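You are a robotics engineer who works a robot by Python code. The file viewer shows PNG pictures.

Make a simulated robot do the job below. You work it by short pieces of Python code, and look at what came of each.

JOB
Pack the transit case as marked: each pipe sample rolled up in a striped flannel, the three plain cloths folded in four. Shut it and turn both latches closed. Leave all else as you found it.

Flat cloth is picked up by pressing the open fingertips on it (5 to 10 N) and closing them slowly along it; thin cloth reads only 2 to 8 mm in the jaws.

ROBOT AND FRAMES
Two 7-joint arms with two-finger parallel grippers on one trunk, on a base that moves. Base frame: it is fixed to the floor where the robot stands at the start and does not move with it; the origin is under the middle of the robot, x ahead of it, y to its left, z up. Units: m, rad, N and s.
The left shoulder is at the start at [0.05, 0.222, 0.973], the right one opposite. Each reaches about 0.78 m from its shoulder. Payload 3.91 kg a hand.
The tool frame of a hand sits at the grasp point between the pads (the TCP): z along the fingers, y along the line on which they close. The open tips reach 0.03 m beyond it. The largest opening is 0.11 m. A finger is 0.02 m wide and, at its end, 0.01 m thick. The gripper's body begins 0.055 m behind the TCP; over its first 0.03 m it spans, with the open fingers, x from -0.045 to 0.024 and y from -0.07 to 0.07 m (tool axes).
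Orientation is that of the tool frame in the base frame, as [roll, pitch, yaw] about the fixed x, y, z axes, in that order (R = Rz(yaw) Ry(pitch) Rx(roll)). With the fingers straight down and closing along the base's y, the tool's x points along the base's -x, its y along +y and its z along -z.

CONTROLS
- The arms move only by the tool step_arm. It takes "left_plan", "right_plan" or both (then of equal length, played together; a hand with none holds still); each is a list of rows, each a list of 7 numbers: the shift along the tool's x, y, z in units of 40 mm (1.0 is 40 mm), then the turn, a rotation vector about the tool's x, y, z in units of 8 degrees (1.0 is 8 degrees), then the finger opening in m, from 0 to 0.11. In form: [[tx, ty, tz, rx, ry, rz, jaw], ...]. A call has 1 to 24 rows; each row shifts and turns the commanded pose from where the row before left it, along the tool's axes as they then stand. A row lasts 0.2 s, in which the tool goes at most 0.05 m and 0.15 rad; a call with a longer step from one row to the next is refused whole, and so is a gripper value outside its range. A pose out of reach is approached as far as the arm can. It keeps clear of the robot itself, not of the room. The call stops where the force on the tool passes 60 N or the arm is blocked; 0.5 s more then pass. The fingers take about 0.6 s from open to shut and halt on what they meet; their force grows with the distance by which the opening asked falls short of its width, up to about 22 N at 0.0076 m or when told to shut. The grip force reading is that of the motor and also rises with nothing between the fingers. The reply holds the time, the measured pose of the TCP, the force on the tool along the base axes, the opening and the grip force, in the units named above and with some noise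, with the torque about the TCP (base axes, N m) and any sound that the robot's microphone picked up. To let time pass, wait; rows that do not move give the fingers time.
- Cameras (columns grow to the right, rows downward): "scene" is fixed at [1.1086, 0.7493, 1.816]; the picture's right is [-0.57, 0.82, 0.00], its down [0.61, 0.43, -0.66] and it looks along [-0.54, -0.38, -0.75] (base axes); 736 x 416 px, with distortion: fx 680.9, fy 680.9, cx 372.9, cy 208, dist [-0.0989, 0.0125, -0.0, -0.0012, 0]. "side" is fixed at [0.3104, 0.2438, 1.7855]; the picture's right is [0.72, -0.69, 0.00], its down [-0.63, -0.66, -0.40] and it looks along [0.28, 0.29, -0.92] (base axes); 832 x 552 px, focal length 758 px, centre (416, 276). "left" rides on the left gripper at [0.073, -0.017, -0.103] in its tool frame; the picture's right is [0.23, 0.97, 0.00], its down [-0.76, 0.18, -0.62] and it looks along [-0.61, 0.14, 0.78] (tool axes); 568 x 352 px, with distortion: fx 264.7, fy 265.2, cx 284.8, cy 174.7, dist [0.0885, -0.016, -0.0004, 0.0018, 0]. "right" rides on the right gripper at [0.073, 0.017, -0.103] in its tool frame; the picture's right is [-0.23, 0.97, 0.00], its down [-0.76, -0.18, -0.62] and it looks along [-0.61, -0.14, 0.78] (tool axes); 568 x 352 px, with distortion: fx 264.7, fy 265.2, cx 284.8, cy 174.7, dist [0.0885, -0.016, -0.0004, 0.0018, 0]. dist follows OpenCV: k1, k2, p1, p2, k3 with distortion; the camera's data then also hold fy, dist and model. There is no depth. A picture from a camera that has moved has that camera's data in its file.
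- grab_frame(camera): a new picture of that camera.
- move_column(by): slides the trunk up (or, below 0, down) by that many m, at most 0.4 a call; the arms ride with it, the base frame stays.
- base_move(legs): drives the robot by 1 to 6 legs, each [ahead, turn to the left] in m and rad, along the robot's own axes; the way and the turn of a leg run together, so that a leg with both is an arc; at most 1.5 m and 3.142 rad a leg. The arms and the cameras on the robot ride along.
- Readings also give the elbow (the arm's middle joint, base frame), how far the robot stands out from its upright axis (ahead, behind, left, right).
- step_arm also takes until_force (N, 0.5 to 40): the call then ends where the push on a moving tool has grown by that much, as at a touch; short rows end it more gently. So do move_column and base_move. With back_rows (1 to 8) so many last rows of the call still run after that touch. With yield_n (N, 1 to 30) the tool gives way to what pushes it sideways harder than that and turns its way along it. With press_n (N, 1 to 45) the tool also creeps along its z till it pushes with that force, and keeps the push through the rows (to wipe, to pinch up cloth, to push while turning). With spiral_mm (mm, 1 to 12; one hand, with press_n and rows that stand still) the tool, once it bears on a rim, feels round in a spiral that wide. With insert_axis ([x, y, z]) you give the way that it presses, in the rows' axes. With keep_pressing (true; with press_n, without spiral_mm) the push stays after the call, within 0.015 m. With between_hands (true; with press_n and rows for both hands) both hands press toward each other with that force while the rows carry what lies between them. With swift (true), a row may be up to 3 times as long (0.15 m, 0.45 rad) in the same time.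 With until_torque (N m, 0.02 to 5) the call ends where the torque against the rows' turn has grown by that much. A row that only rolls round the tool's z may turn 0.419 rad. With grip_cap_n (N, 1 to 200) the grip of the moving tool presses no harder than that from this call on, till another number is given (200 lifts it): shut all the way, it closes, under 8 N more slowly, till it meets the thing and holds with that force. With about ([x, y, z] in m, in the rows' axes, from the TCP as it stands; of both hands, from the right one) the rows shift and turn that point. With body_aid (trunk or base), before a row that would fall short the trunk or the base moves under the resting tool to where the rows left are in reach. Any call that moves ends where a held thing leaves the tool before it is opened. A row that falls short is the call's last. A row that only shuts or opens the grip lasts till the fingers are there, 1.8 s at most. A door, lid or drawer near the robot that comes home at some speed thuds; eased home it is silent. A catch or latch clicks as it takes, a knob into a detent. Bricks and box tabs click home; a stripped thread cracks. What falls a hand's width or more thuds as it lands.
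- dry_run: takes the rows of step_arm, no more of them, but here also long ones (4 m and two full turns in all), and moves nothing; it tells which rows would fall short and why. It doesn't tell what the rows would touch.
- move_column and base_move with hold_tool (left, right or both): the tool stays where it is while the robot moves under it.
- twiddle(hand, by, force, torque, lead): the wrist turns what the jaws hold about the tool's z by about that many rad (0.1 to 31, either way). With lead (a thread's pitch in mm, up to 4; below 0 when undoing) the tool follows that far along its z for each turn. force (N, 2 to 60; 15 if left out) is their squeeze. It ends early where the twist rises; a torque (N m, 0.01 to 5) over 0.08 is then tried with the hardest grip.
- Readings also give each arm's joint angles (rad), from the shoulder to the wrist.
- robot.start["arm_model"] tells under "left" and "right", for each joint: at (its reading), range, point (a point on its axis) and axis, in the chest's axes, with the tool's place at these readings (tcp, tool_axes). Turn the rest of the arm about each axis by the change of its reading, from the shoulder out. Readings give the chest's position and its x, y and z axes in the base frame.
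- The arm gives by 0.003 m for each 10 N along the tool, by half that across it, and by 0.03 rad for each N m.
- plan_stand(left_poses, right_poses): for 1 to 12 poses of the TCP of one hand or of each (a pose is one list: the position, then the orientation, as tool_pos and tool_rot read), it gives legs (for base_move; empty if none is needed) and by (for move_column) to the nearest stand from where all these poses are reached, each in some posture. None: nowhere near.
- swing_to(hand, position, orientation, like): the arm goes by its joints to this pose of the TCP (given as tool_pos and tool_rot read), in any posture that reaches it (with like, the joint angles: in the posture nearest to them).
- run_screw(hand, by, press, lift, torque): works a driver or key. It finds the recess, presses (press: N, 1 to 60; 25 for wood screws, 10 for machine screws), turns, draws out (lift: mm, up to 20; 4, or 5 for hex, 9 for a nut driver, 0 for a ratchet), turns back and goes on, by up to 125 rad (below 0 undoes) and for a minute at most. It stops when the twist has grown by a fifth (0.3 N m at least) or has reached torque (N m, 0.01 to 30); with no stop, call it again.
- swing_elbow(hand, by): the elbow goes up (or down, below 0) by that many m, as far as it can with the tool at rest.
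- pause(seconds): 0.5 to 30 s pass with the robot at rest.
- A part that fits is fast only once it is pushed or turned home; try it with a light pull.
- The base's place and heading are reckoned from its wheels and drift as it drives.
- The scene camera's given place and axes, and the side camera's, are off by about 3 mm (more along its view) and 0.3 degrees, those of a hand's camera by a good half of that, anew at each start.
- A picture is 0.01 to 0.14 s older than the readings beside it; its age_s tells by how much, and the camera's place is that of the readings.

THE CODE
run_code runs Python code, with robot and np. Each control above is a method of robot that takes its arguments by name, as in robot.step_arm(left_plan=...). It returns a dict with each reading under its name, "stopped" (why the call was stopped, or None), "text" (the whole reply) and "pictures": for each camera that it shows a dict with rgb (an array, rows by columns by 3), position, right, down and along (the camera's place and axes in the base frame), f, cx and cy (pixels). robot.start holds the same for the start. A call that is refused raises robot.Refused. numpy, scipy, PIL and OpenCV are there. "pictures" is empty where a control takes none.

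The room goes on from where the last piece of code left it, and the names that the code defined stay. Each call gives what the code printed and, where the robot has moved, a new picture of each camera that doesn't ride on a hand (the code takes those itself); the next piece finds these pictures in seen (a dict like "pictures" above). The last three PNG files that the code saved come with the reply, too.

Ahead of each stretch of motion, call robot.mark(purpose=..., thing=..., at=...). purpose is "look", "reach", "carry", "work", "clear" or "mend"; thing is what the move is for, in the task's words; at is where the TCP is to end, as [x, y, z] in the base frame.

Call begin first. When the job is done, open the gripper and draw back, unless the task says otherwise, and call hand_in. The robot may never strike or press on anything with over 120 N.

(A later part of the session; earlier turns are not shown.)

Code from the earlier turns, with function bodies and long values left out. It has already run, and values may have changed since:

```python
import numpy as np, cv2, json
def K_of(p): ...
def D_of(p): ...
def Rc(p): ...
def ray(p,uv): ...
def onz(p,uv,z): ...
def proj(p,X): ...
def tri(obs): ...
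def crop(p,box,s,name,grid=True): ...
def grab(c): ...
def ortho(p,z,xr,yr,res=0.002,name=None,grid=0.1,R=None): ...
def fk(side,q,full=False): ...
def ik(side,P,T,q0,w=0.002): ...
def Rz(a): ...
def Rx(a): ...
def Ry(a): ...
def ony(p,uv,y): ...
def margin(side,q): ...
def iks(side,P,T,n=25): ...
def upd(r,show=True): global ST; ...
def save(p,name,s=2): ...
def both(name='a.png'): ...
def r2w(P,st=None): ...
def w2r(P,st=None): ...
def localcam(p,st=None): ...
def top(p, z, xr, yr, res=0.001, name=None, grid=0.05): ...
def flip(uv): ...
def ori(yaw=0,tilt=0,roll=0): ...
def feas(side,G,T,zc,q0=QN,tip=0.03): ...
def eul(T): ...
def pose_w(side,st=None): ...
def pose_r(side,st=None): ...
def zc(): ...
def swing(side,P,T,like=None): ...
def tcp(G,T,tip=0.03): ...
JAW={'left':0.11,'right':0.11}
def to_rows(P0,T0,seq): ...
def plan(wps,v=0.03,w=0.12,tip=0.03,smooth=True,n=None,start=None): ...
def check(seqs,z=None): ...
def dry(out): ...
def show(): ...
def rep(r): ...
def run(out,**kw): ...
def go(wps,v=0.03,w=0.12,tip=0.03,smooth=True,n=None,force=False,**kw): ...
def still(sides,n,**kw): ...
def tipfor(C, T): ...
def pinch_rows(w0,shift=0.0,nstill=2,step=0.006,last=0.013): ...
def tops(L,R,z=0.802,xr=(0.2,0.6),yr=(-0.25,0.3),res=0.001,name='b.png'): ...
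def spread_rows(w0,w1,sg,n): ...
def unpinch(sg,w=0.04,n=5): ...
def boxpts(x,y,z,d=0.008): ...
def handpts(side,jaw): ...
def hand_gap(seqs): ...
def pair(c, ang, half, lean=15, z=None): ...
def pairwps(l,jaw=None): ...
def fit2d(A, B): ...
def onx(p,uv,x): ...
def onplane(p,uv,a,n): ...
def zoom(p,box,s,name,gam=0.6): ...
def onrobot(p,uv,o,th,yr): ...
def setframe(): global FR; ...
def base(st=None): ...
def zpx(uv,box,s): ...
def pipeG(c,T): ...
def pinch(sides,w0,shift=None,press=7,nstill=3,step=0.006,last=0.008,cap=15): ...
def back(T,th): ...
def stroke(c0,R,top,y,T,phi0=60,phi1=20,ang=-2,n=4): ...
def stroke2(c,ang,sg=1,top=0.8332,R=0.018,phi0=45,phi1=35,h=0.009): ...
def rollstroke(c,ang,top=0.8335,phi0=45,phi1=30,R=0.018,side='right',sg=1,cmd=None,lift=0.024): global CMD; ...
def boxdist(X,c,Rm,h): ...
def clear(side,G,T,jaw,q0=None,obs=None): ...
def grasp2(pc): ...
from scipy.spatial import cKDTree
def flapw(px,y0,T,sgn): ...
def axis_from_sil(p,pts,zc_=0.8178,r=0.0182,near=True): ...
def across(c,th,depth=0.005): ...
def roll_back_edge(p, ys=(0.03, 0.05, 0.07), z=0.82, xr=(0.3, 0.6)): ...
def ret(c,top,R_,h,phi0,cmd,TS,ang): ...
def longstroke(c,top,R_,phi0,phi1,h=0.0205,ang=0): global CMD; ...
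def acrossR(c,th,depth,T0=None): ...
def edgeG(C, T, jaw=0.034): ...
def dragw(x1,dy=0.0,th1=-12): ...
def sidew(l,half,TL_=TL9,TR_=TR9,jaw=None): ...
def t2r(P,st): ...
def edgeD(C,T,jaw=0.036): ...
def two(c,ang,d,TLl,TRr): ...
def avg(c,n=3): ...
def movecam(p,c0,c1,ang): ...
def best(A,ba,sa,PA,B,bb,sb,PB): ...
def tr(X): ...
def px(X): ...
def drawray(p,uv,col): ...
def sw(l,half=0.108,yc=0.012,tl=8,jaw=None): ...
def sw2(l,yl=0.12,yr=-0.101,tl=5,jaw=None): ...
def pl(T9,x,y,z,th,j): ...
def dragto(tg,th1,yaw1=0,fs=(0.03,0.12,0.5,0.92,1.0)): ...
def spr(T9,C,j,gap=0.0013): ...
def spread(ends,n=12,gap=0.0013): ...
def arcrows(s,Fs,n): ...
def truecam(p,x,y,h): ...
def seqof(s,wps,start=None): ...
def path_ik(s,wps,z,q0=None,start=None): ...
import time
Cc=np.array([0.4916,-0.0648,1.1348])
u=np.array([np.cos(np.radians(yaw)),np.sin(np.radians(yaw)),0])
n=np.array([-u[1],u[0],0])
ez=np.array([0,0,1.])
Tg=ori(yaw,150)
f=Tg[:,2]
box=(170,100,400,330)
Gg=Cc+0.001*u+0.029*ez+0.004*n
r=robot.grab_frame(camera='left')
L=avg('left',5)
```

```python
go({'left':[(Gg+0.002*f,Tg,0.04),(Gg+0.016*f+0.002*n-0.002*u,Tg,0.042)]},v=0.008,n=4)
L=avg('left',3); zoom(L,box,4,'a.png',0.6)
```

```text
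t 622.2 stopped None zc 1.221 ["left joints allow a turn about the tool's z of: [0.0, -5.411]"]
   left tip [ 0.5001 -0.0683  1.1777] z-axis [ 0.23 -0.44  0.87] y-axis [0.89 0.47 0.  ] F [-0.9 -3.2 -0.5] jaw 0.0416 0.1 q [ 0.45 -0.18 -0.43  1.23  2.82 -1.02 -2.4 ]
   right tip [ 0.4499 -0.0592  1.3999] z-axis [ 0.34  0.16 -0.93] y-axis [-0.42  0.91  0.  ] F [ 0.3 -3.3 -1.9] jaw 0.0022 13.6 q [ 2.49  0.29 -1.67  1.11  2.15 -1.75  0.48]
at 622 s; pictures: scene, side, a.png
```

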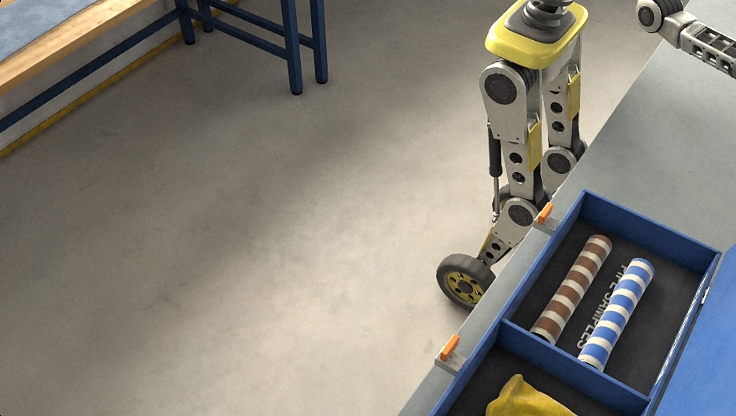

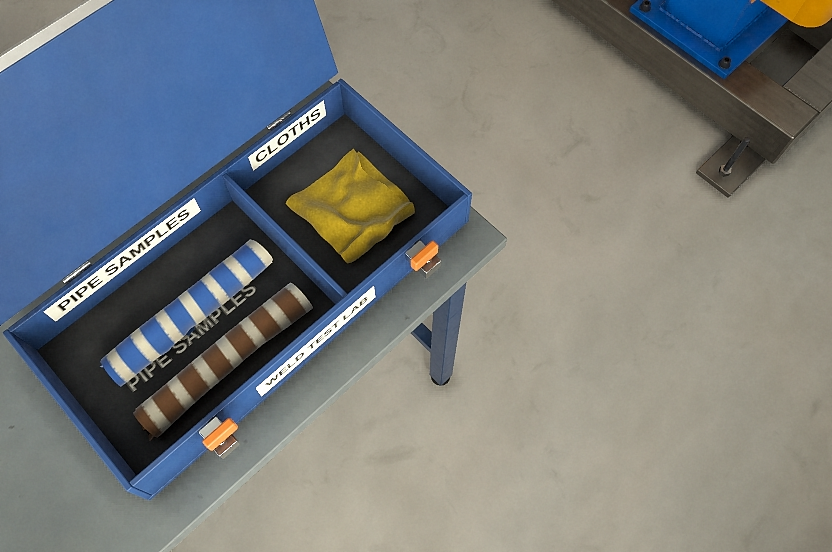

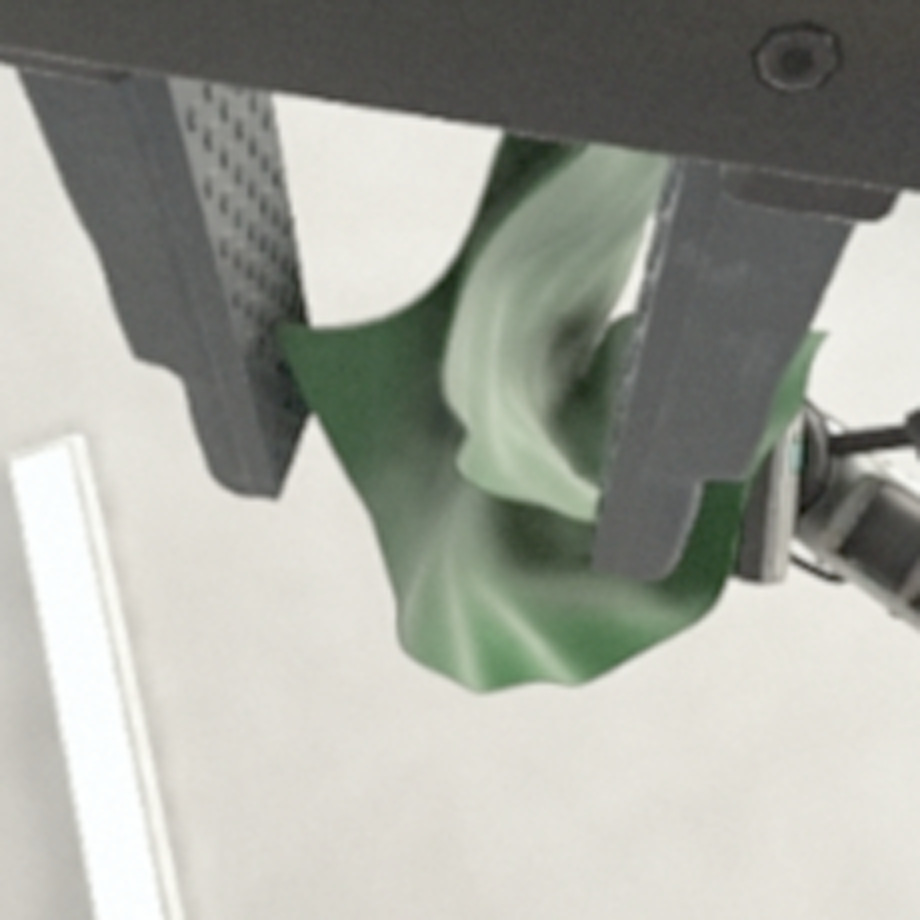

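```python
xt=Tg[:,0]; print(xt)
go({'left':[(Gg+0.012*f-0.016*xt+0.002*n,Tg,0.045)]},v=0.008,n=3)
go({'left':[(Gg+0.006*f-0.014*xt,Tg,0.009)]},v=0.008,n=5)
L=avg('left',3); zoom(L,box,4,'a.png',0.6)
```

```text
[ 0.4066 -0.7647 -0.5   ]
t 623.8 stopped None zc 1.221 ["left joints allow a turn about the tool's z of: [0.0, -5.411]"]
   left tip [ 0.4938 -0.0556  1.1823] z-axis [ 0.24 -0.44  0.87] y-axis [0.88 0.47 0.  ] F [ 0.8 -5.4  0.1] jaw 0.0446 0.1 q [ 0.41 -0.16 -0.42  1.31  2.82 -0.98 -2.38]
   right tip [ 0.4499 -0.0592  1.3999] z-axis [ 0.34  0.16 -0.93] y-axis [-0.42  0.91  0.  ] F [ 0.3 -3.2 -2. ] jaw 0.0022 13.2 q [ 2.49  0.29 -1.67  1.11  2.15 -1.75  0.48]
t 625.2 stopped None zc 1.221 ["left joints allow a turn about the tool's z of: [0.0, -5.411]"]
   left tip [ 0.4911 -0.0555  1.1759] z-axis [ 0.23 -0.44  0.87] y-axis [0.89 0.47 0.  ] F [ 0.2 -5.   0.7] jaw 0.0093 0.0 q [ 0.4  -0.16 -0.42  1.3   2.82 -1.01 -2.38]
   right tip [ 0.4499 -0.0592  1.3999] z-axis [ 0.34  0.16 -0.93] y-axis [-0.42  0.91  0.  ] F [ 0.6 -3.5 -2.6] jaw 0.0022 13.7 q [ 2.49  0.29 -1.67  1.11  2.15 -1.75  0.48]
at 625 s; pictures: scene, side, a.png
```

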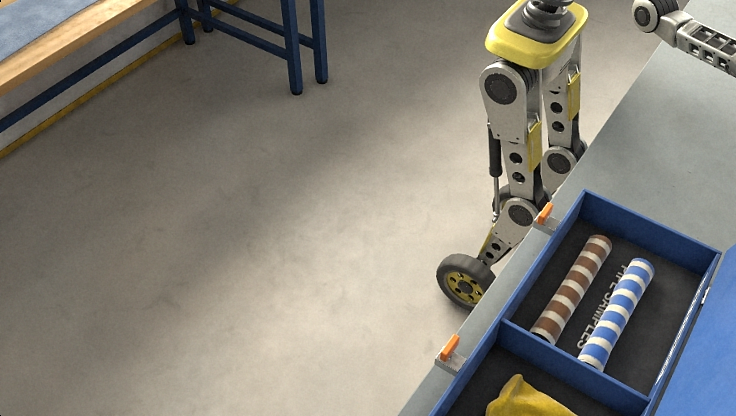

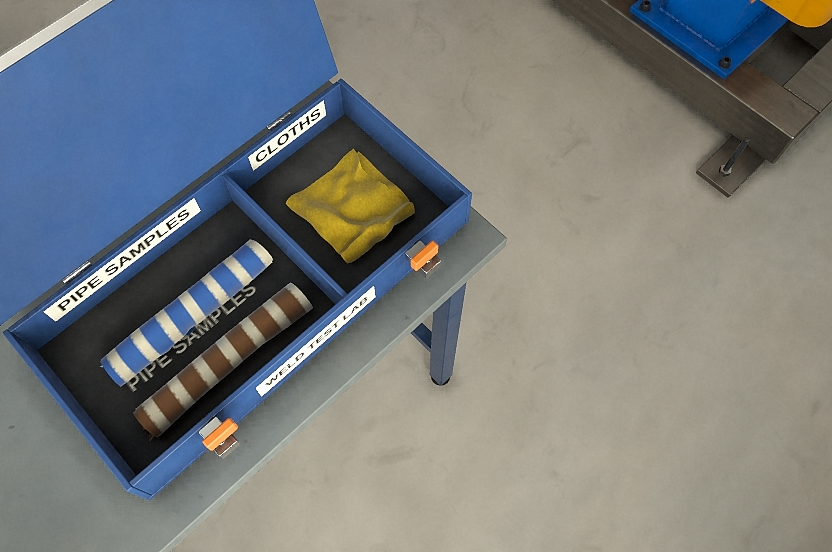

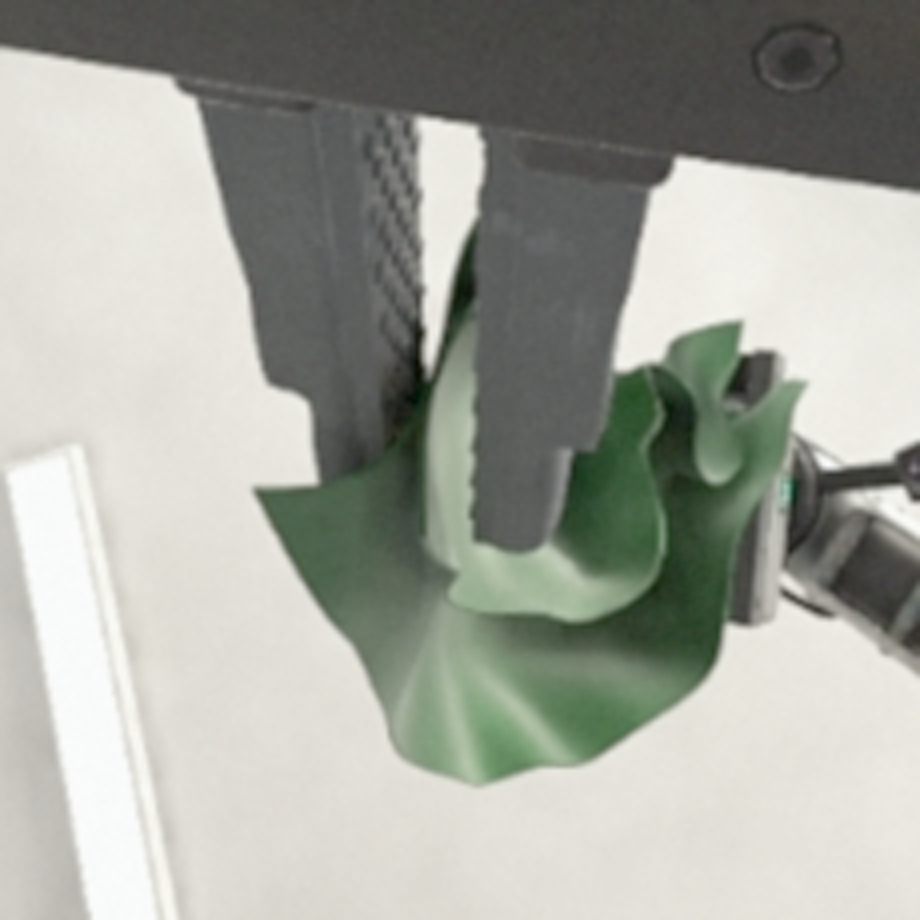

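```python
go({'left':[(Gg+0.003*f-0.006*xt,Tg,0.009)]},v=0.008,n=2)
JAW['left']=0.0; still(['left'],3)
L=avg('left',3); zoom(L,box,4,'a.png',0.6)
```

```text
t 626.4 stopped None zc 1.221 ["left joints allow a turn about the tool's z of: [0.0, -5.411]"]
   left tip [ 0.4936 -0.0603  1.1701] z-axis [ 0.23 -0.44  0.87] y-axis [ 0.88  0.47 -0.  ] F [ 0.3 -1.6  0.9] jaw 0.0093 0.1 q [ 0.41 -0.18 -0.42  1.26  2.81 -1.03 -2.4 ]
   right tip [ 0.4499 -0.0592  1.3999] z-axis [ 0.34  0.16 -0.93] y-axis [-0.42  0.91  0.  ] F [ 0.5 -3.3 -2.5] jaw 0.0022 13.0 q [ 2.49  0.29 -1.67  1.11  2.15 -1.75  0.48]
t 632.0 stopped None zc 1.221 ["left joints allow a turn about the tool's z of: [0.0, -5.411]"]
   left tip [ 0.4936 -0.0605  1.1701] z-axis [ 0.24 -0.44  0.87] y-axis [ 0.88  0.47 -0.  ] F [-1.8 -0.5  0.5] jaw 0.0024 8.4 q [ 0.41 -0.18 -0.42  1.27  2.81 -1.02 -2.4 ]
   right tip [ 0.4499 -0.0592  1.3999] z-axis [ 0.34  0.16 -0.93] y-axis [-0.42  0.91  0.  ] F [ 0.5 -3.4 -2.5] jaw 0.0022 13.3 q [ 2.49  0.29 -1.67  1.11  2.15 -1.75  0.48]
at 632 s; pictures: scene, side, a.png
```

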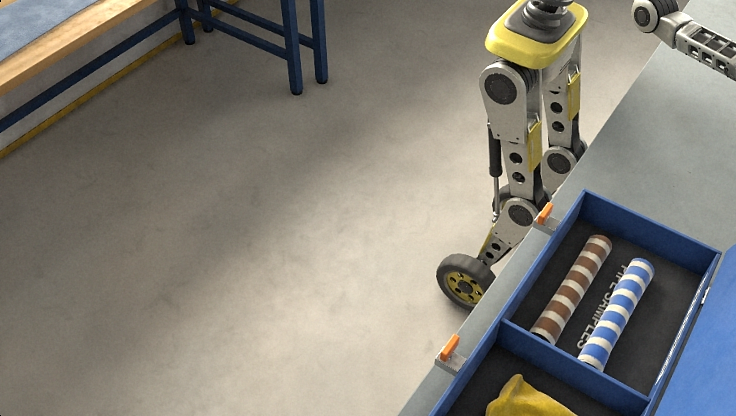

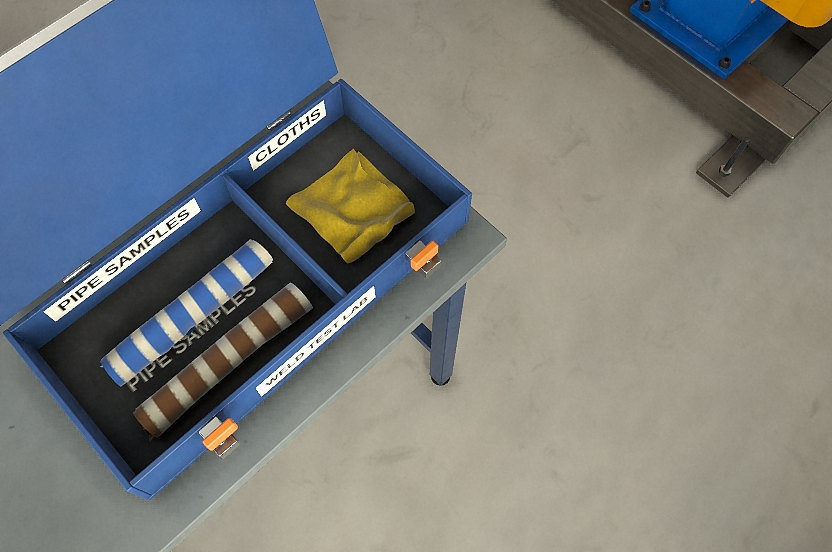

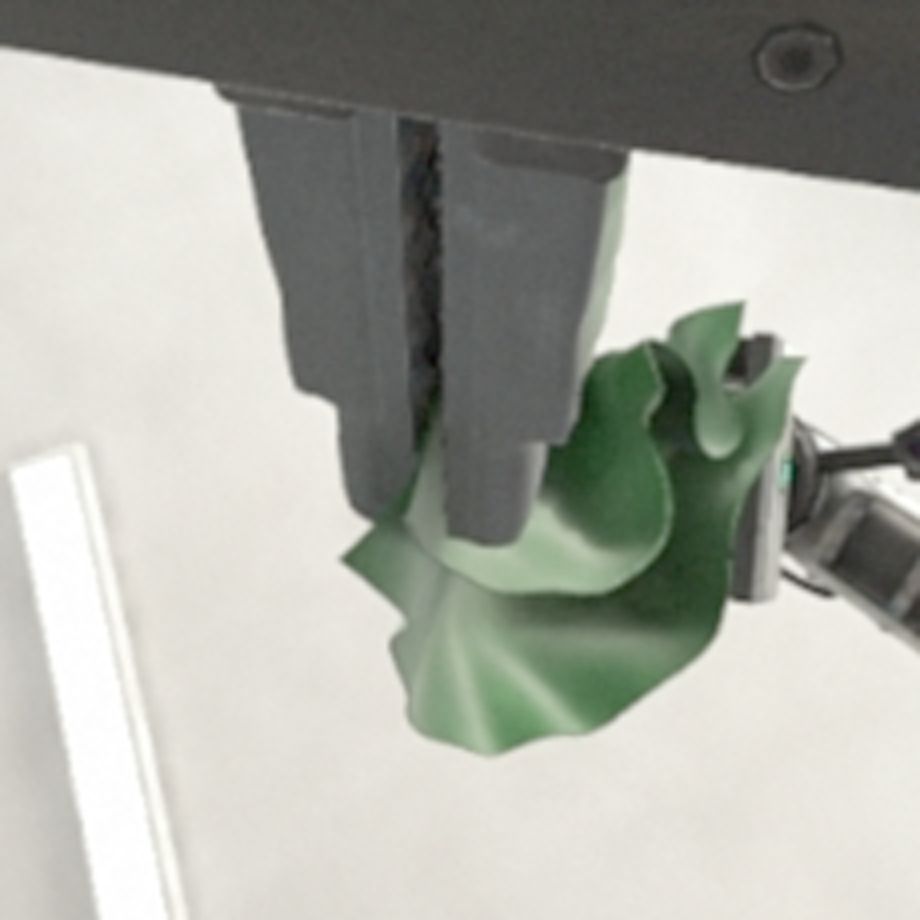

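```python
wps={'right':[([0.47,-0.13,1.31],ori(62,25)),([0.46,-0.155,1.18],ori(88,35)),([0.45,-0.125,1.07],ori(90,50))],
     'left':[([0.48,-0.02,1.17],ori(-72,110)),([0.46,0.03,1.17],ori(-84,65)),([0.45,0.05,1.165],ori(-90,25))]}
out,seqs=plan(wps,v=0.025,w=0.11)
print(len(out['left']),check(seqs),hand_gap(seqs).min(),[round(np.linalg.norm(a[0]+.03*a[1][:,2]-b[0]-.03*b[1][:,2]),3) for a,b in zip(seqs['left'],seqs['right'])]); d=dry(out); print(d)
if 'every row is in reach' in d:
    run(out,grip_cap_n=15)
    L,R=both('a.png')
```

```text
21 {'right': (np.float64(0.0), np.float64(0.29), array([ 1.55,  1.03, -1.57,  1.75,  2.29, -1.03, -1.07])), 'left': (np.float64(0.0), np.float64(0.08), array([ 1.97,  0.61, -1.64,  1.62,  2.13, -1.34, -0.56]))} 0.156 [np.float64(0.222), np.float64(0.211), np.float64(0.202), np.float64(0.194), np.float64(0.188), np.float64(0.182), np.float64(0.177), np.float64(0.174), np.float64(0.172), np.float64(0.172), np.float64(0.173), np.float64(0.176), np.float64(0.18), np.float64(0.184), np.float64(0.187), np.float64(0.19), np.float64(0.193), np.float64(0.195), np.float64(0.196), np.float64(0.198), np.float64(0.199)]
every row is in reach
t 636.7 stopped None zc 1.22 ["left joints allow a turn about the tool's z of: [2.618, -4.014]", "right joints allow a turn about the tool's z of: [4.363, -2.094]"]
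   left tip [0.4499 0.0504 1.1649] z-axis [ 0.   -0.42 -0.91] y-axis [ 1.   -0.    0.01] F [-0.5 -1.1 -0.6] jaw 0.0024 13.7 q [ 1.71  0.58 -1.28  1.62  1.91 -1.54 -0.46]
   right tip [ 0.4507 -0.1261  1.07  ] z-axis [ 0.01  0.76 -0.64] y-axis [-1.    0.   -0.01] F [ 1.1 -4.8 -0.1] jaw 0.0022 13.5 q [ 1.57  1.04 -1.59  1.75  2.3  -1.02 -1.08]
at 637 s; pictures: scene, side, a.png
```

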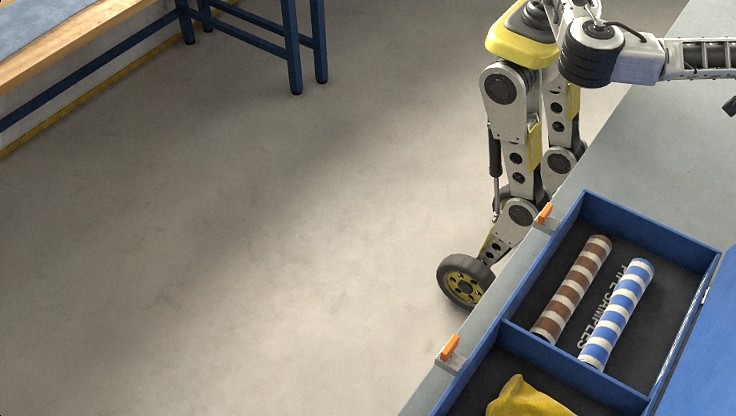

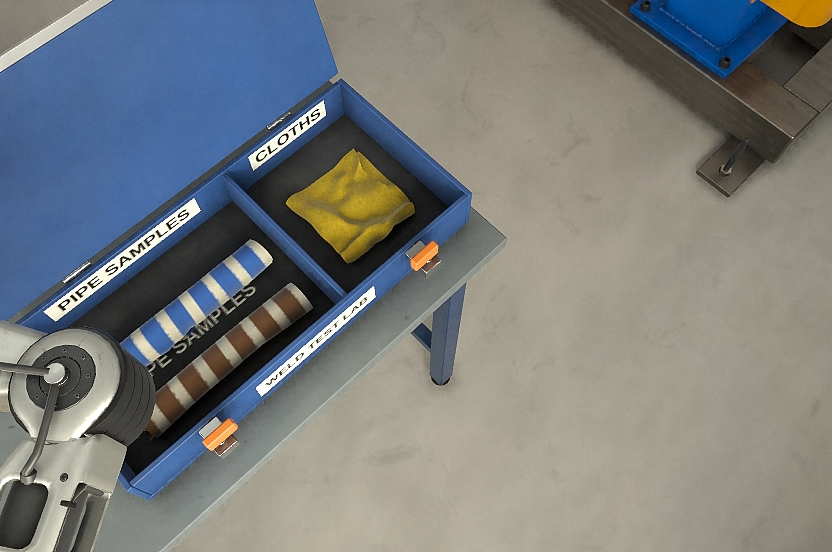

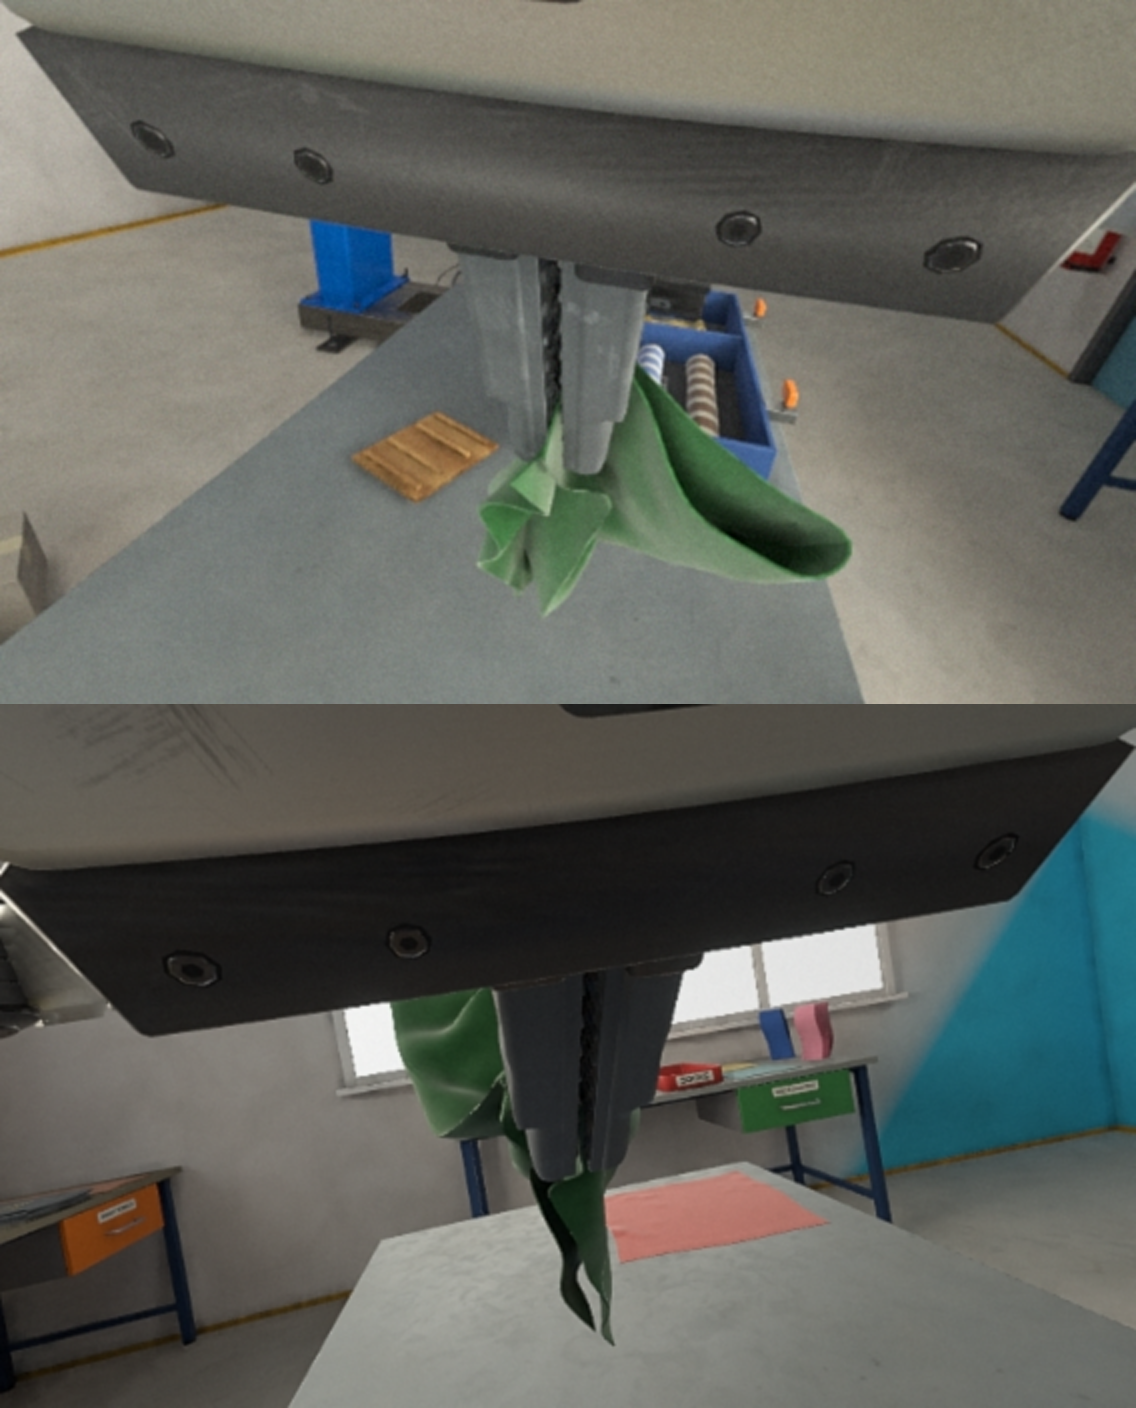

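```python
go({'right':[([0.45,-0.10,1.04],ori(90,50),0.0),([0.45,-0.10,1.04],ori(90,50),0.03),([0.44,-0.135,1.06],ori(90,52),0.055)]},v=0.015,n=8,grip_cap_n=200)
time.sleep(2.0)
L,R=both('a.png')
```

```text
t 639.3 stopped None zc 1.22 ["right joints allow a turn about the tool's z of: [4.538, -1.92]"]
   left tip [0.4501 0.0502 1.1649] z-axis [ 0.   -0.42 -0.91] y-axis [ 1.   -0.    0.01] F [-0.1 -1.8 -1.2] jaw 0.0024 13.5 q [ 1.7   0.59 -1.28  1.62  1.91 -1.54 -0.46]
   right tip [ 0.4401 -0.1348  1.0604] z-axis [-0.    0.79 -0.61] y-axis [-1. -0. -0.] F [ 0.3 -4.5  0.8] jaw 0.055 0.0 q [ 1.49  1.09 -1.55  1.78  2.32 -1.02 -1.14]
at 641 s; pictures: scene, side, a.png
```

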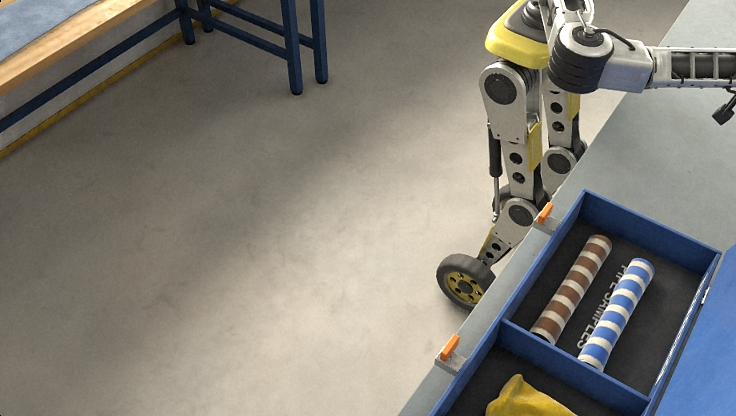

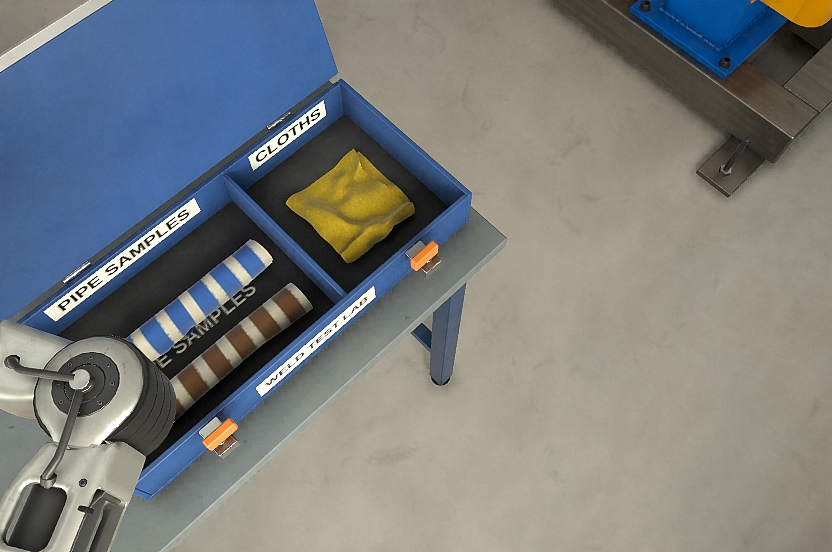

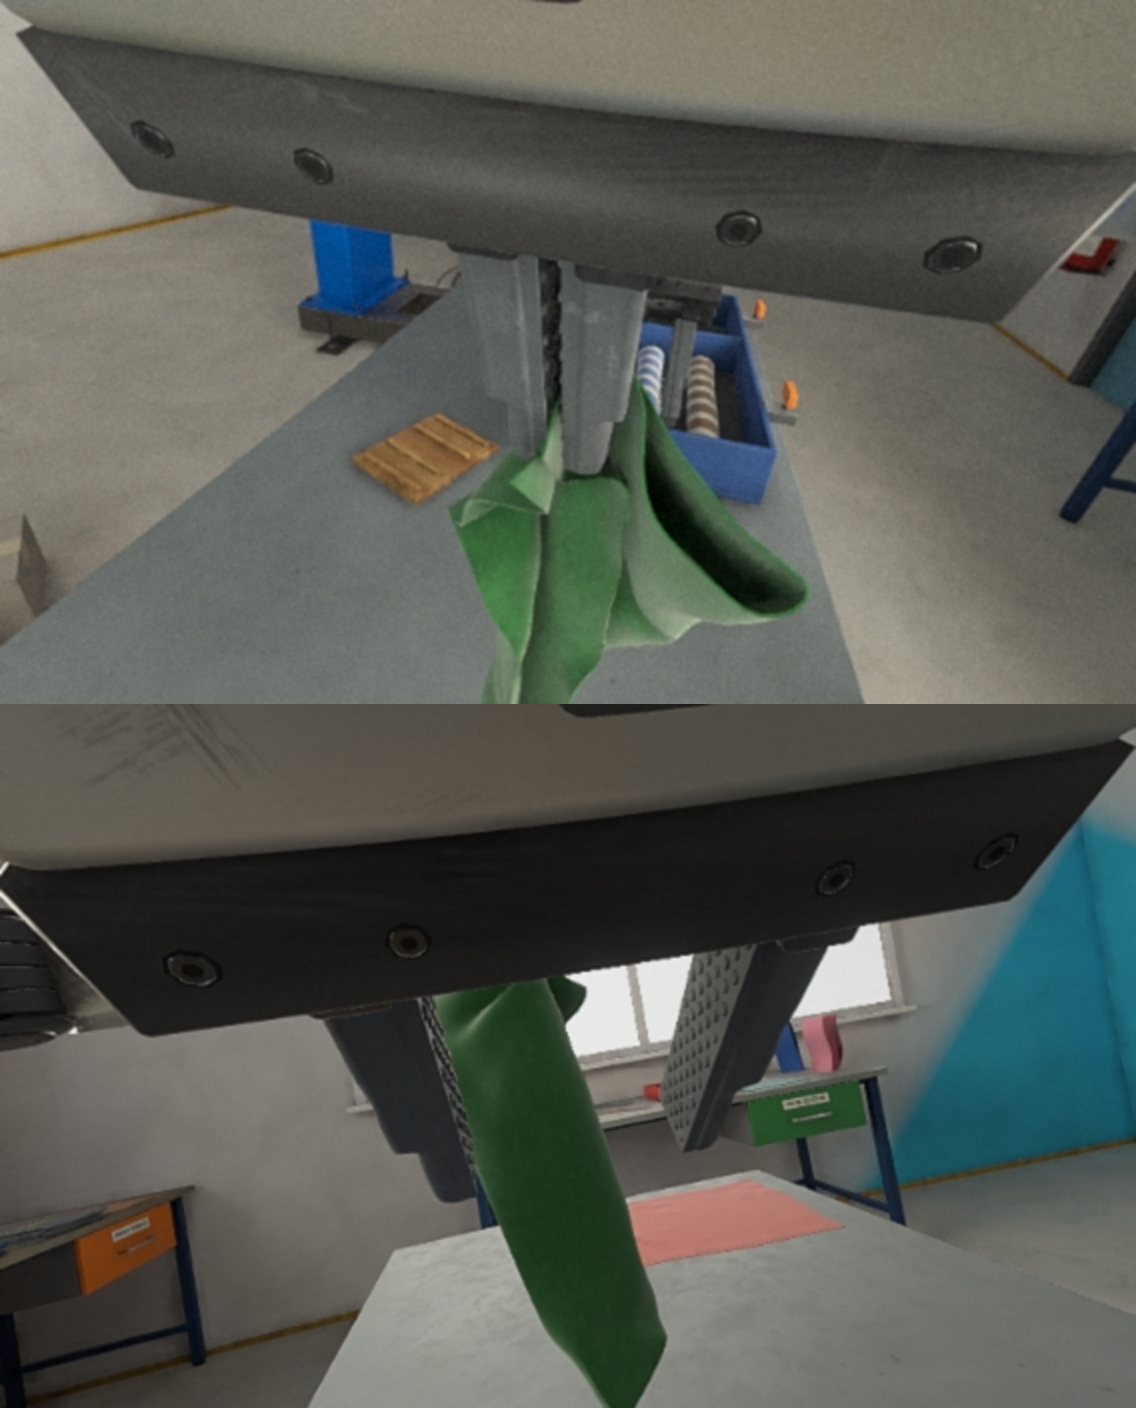

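```python
l=localcam(L); Gl=np.array([0.4501,0.0502,1.1649])
d=ray(l,flip((805,598)))[0]
for t in np.arange(0.16,0.26,0.01):
    X=l['position']+t*d; print(X.round(3),np.linalg.norm(X-Gl).round(3))
wps={'left':[([0.45,0.06,1.165],ori(0,22))],'right':[([0.445,-0.125,1.10],ori(90,52),0.06)]}
out,seqs=plan(wps,v=0.025,w=0.10); print(check(seqs),hand_gap(seqs).min()); dd=dry(out); print(dd)
if 'every row is in reach' in dd:
    run(out); time.sleep(2.0)
    L,R=both('a.png')
```

```text
[0.383 0.066 1.146] 0.071
[0.38  0.06  1.139] 0.075
[0.377 0.053 1.132] 0.08
[0.374 0.047 1.125] 0.086
[0.371 0.04  1.119] 0.093
[0.368 0.033 1.112] 0.1
[0.365 0.027 1.105] 0.107
[0.361 0.02  1.098] 0.115
[0.358 0.014 1.091] 0.123
[0.355 0.007 1.084] 0.132
{'left': (np.float64(0.0), np.float64(0.37), array([ 1.95,  0.47, -1.5 ,  1.84,  1.58, -1.64,  1.38])), 'right': (np.float64(0.0), np.float64(0.53), array([ 1.57,  1.06, -1.53,  1.77,  2.33, -1.06, -1.05]))} 0.161
every row is in reach
t 647.5 stopped None zc 1.221 ["left joints allow a turn about the tool's z of: [4.363, -1.571]", "right joints allow a turn about the tool's z of: [4.363, -2.094]"]
   left tip [0.4504 0.0592 1.1643] z-axis [ 0.37 -0.   -0.93] y-axis [-0.  1. -0.] F [-0.6 -0.9  0.7] jaw 0.0024 13.3 q [ 1.97  0.47 -1.53  1.84  1.6  -1.61  1.38]
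   right tip [ 0.4454 -0.1242  1.0992] z-axis [-0.    0.79 -0.61] y-axis [-1. -0.  0.] F [ 1.2 -5.4 -1.3] jaw 0.061 0.1 q [ 1.59  1.05 -1.55  1.76  2.35 -1.05 -1.06]
at 648 s; pictures: scene, side, a.png
```

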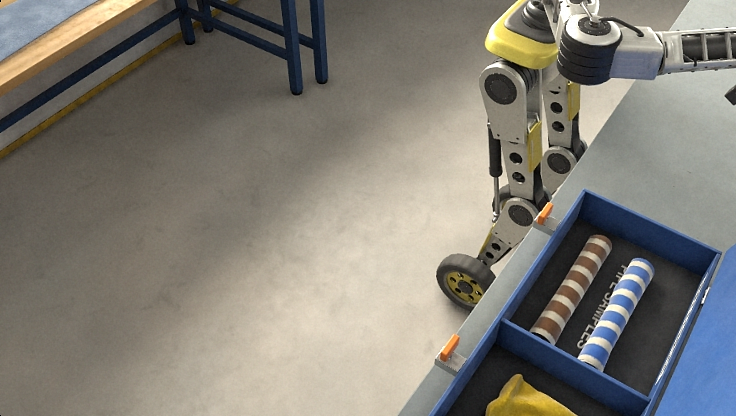

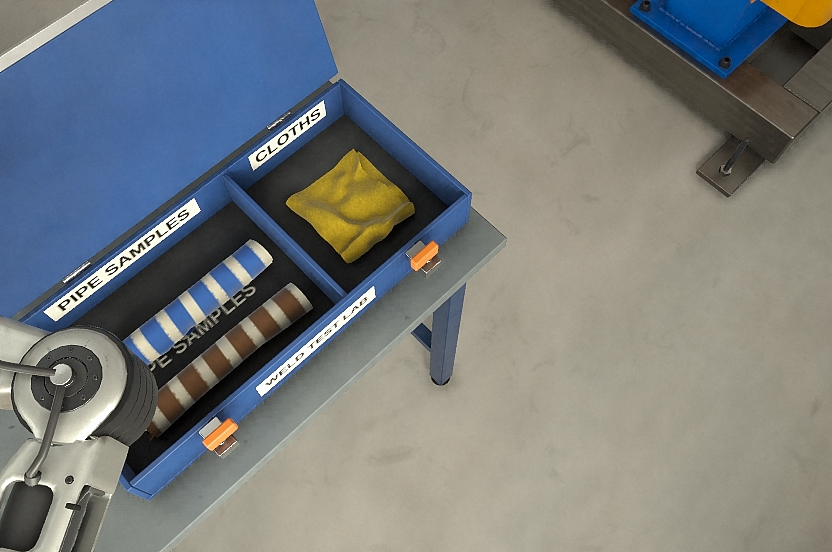

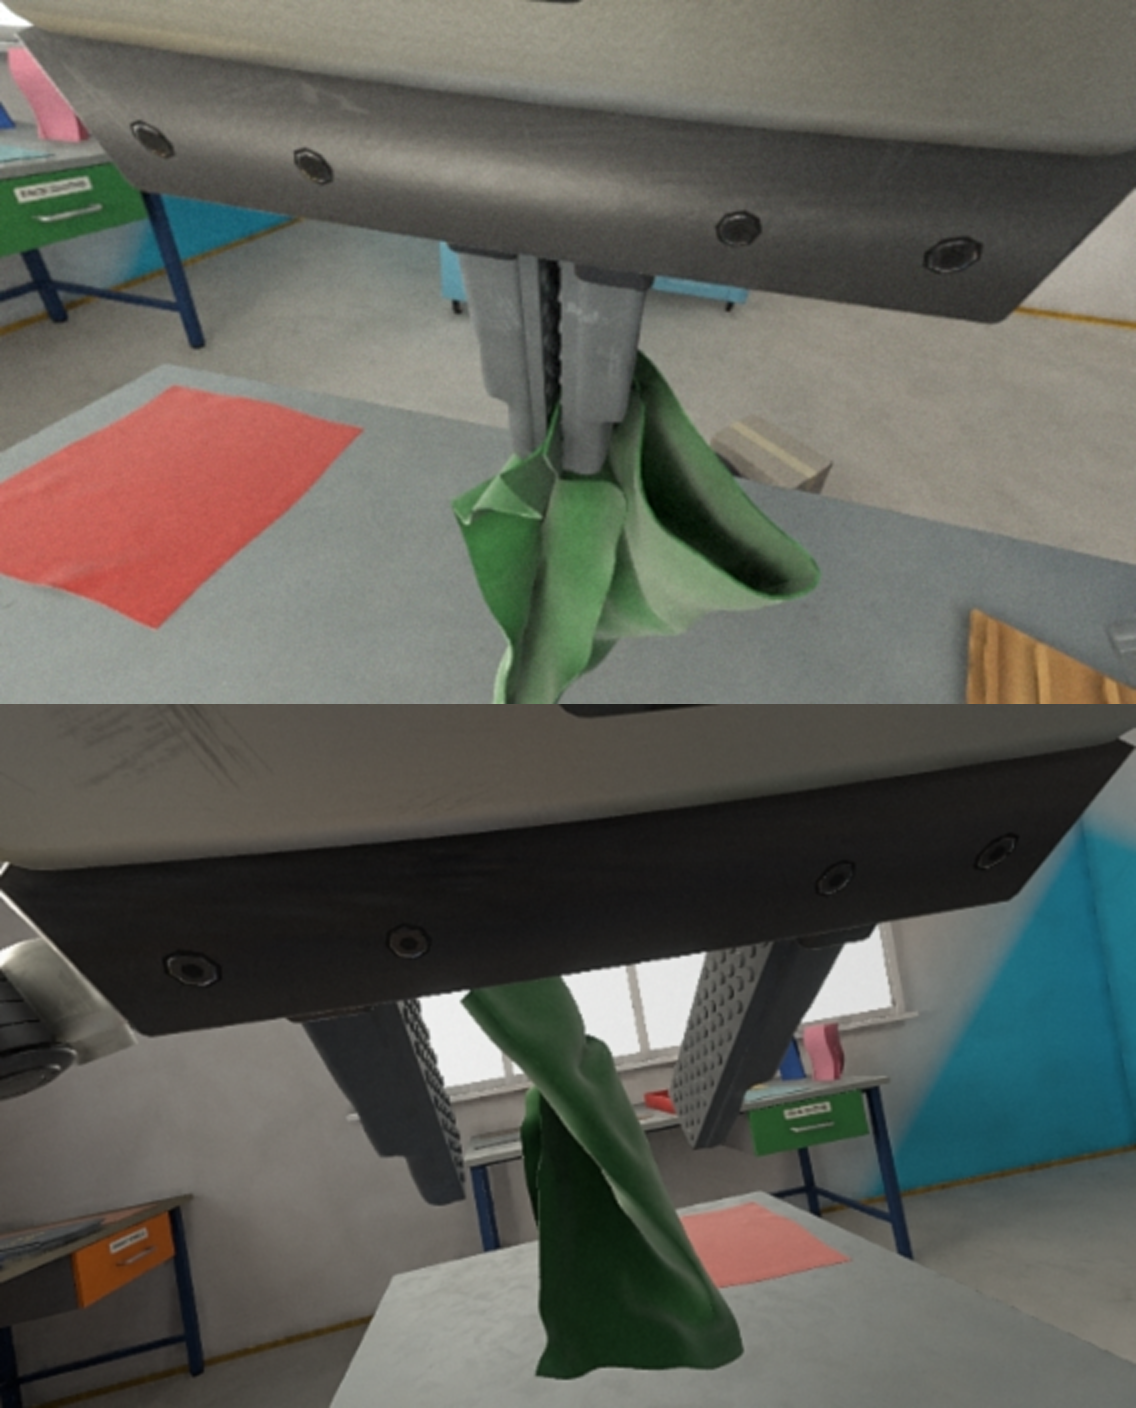

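```python
L=avg('left',3); R=avg('right',3); l=localcam(L); r=localcam(R)
bl=(280,160,430,340); br=(210,120,380,345)
zoom(L,bl,5,'a.png',0.7); zoom(R,br,5,'b.png',0.45)
print(tri([(l,flip((815,580))),(r,flip((463,1000)))]))
for uv in [(760,602),(690,628),(660,633),(700,420),(760,500),(640,355),(700,570)]:
    d=ray(l,flip(uv))[0]; print(uv)
    for t in (0.16,0.18,0.20,0.22,0.24):
        X=l['position']+t*d; print('   ',X.round(3),((np.array([567,351])-proj(r,X)-br[:2])*5).round(0))
```

```text
(array([ 0.4223, -0.0039,  1.162 ]), [array([ 0.6, -4.3]), array([-1.1,  1.5])])
(760, 602)
    [0.432 0.002 1.142] [176. 222.]
    [ 0.444 -0.004  1.127] [249. 282.]
    [ 0.456 -0.009  1.113] [324. 343.]
    [ 0.469 -0.014  1.098] [400. 405.]
    [ 0.481 -0.019  1.083] [479. 470.]
(690, 628)
    [0.426 0.017 1.134] [156. 271.]
    [0.437 0.014 1.118] [222. 333.]
    [0.449 0.011 1.102] [289. 397.]
    [0.461 0.008 1.086] [357. 461.]
    [0.472 0.005 1.07 ] [425. 525.]
(660, 633)
    [0.424 0.025 1.131] [150. 284.]
    [0.435 0.022 1.115] [214. 347.]
    [0.447 0.02  1.099] [278. 410.]
    [0.458 0.018 1.082] [343. 473.]
    [0.47  0.016 1.066] [407. 537.]
(700, 420)
    [0.463 0.022 1.171] [293.  76.]
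    [0.48  0.019 1.16 ] [374. 112.]
    [0.496 0.017 1.149] [455. 148.]
    [0.513 0.014 1.138] [536. 184.]
    [0.529 0.012 1.127] [618. 220.]
(760, 500)
    [0.45  0.004 1.159] [247. 129.]
    [ 0.464 -0.001  1.146] [328. 175.]
    [ 0.479 -0.006  1.134] [411. 222.]
    [ 0.494 -0.011  1.121] [495. 269.]
    [ 0.508 -0.015  1.108] [582. 318.]
(640, 355)
    [0.473 0.042 1.184] [314.  34.]
    [0.49  0.042 1.174] [391.  62.]
    [0.508 0.042 1.165] [468.  90.]
    [0.525 0.042 1.155] [543. 118.]
    [0.543 0.042 1.145] [617. 145.]
(700, 570)
    [0.437 0.016 1.142] [198. 222.]
    [0.45  0.013 1.128] [270. 278.]
    [0.463 0.01  1.113] [342. 335.]
    [0.476 0.007 1.098] [415. 392.]
    [0.489 0.004 1.083] [489. 450.]
at 648 s; pictures: a.png, b.png
```

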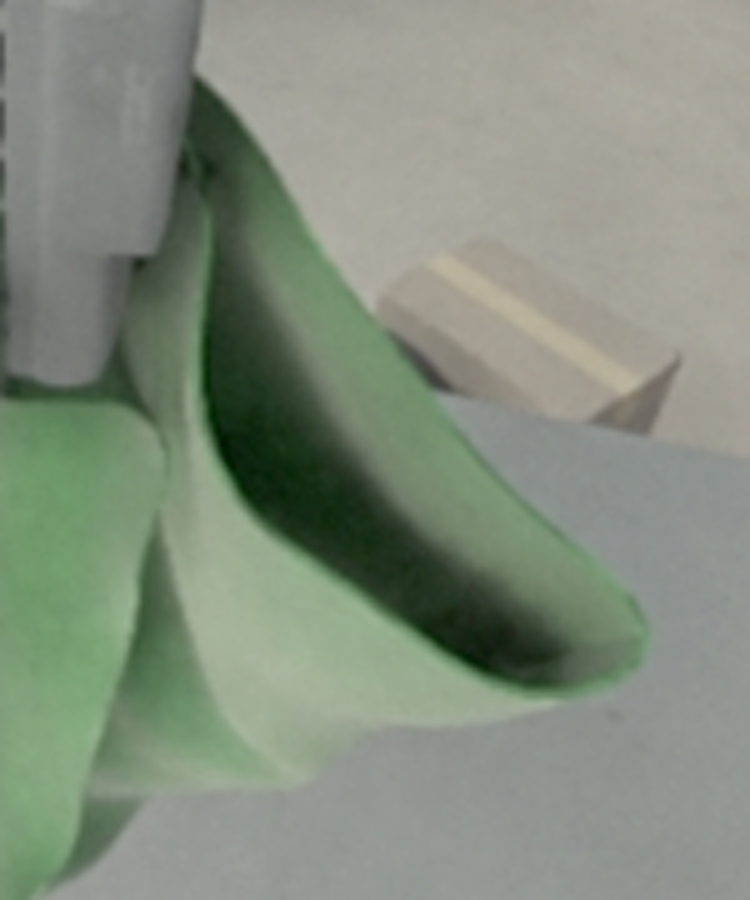

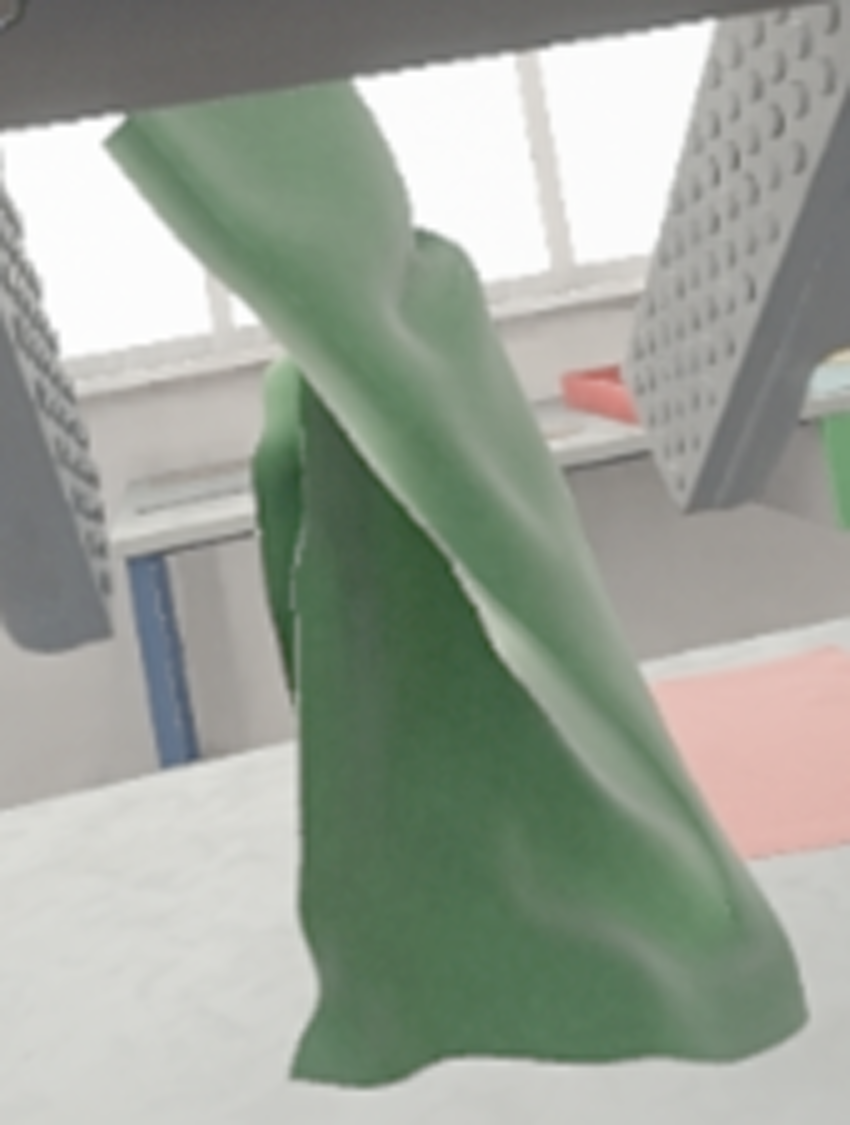

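```python
PL,TL=pose_r('left'); ptsL=handpts('left',0.002)@TL.T+PL; kd=cKDTree(ptsL)
Ge=np.array([0.438,0.0055,1.143])
for yw in (45,55,65,75):
    row=[]
    for tl in (45,55,65,75):
        T=ori(yw,tl); row.append(round(kd.query(handpts('right',0.045)@T.T+Ge-0.03*T[:,2])[0].min(),3))
    print(yw,row)
```

```text
45 [np.float64(0.002), np.float64(0.007), np.float64(0.022), np.float64(0.028)]
55 [np.float64(0.002), np.float64(0.01), np.float64(0.026), np.float64(0.032)]
65 [np.float64(0.003), np.float64(0.013), np.float64(0.03), np.float64(0.036)]
75 [np.float64(0.002), np.float64(0.018), np.float64(0.035), np.float64(0.04)]
at 648 s; pictures: none, as the robot has not moved
```

```python
Te=ori(62,68); fe=Te[:,2]; Ge=np.array([0.435,0.007,1.149])
out,seqs=plan({'right':[(Ge-0.06*fe,Te,0.05),(Ge-0.02*fe,Te,0.05)]},v=0.02,w=0.1)
print(check(seqs),[round(kd.query(handpts('right',j)@T.T+P)[0].min(),3) for P,T,j in seqs['right']]); dd=dry(out); print(dd)
if 'every row is in reach' in dd:
    run(out); L,R=both('a.png'); l=localcam(L); r=localcam(R)
```

```text
{'right': (np.float64(0.0), np.float64(0.17), array([ 1.66,  0.99, -1.6 ,  2.27,  1.18, -0.43,  0.49]))} [np.float64(0.138), np.float64(0.115), np.float64(0.095), np.float64(0.077), np.float64(0.064), np.float64(0.056), np.float64(0.054), np.float64(0.047)]
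every row is in reach
t 650.4 stopped None zc 1.221 ["right joints allow a turn about the tool's z of: [2.618, -5.934]"]
   left tip [0.4505 0.0595 1.1644] z-axis [ 0.37 -0.   -0.93] y-axis [ 0.  1. -0.] F [-0.2 -0.9 -1. ] jaw 0.0024 13.6 q [ 1.97  0.47 -1.53  1.84  1.6  -1.61  1.38]
   right tip [ 0.4271 -0.0086  1.1563] z-axis [ 0.43  0.82 -0.37] y-axis [-0.88  0.47  0.  ] F [ 0.6 -6.5 -0.1] jaw 0.049 0.1 q [ 1.76  0.98 -1.71  2.27  1.16 -0.38  0.55]
at 650 s; pictures: scene, side, a.png
```

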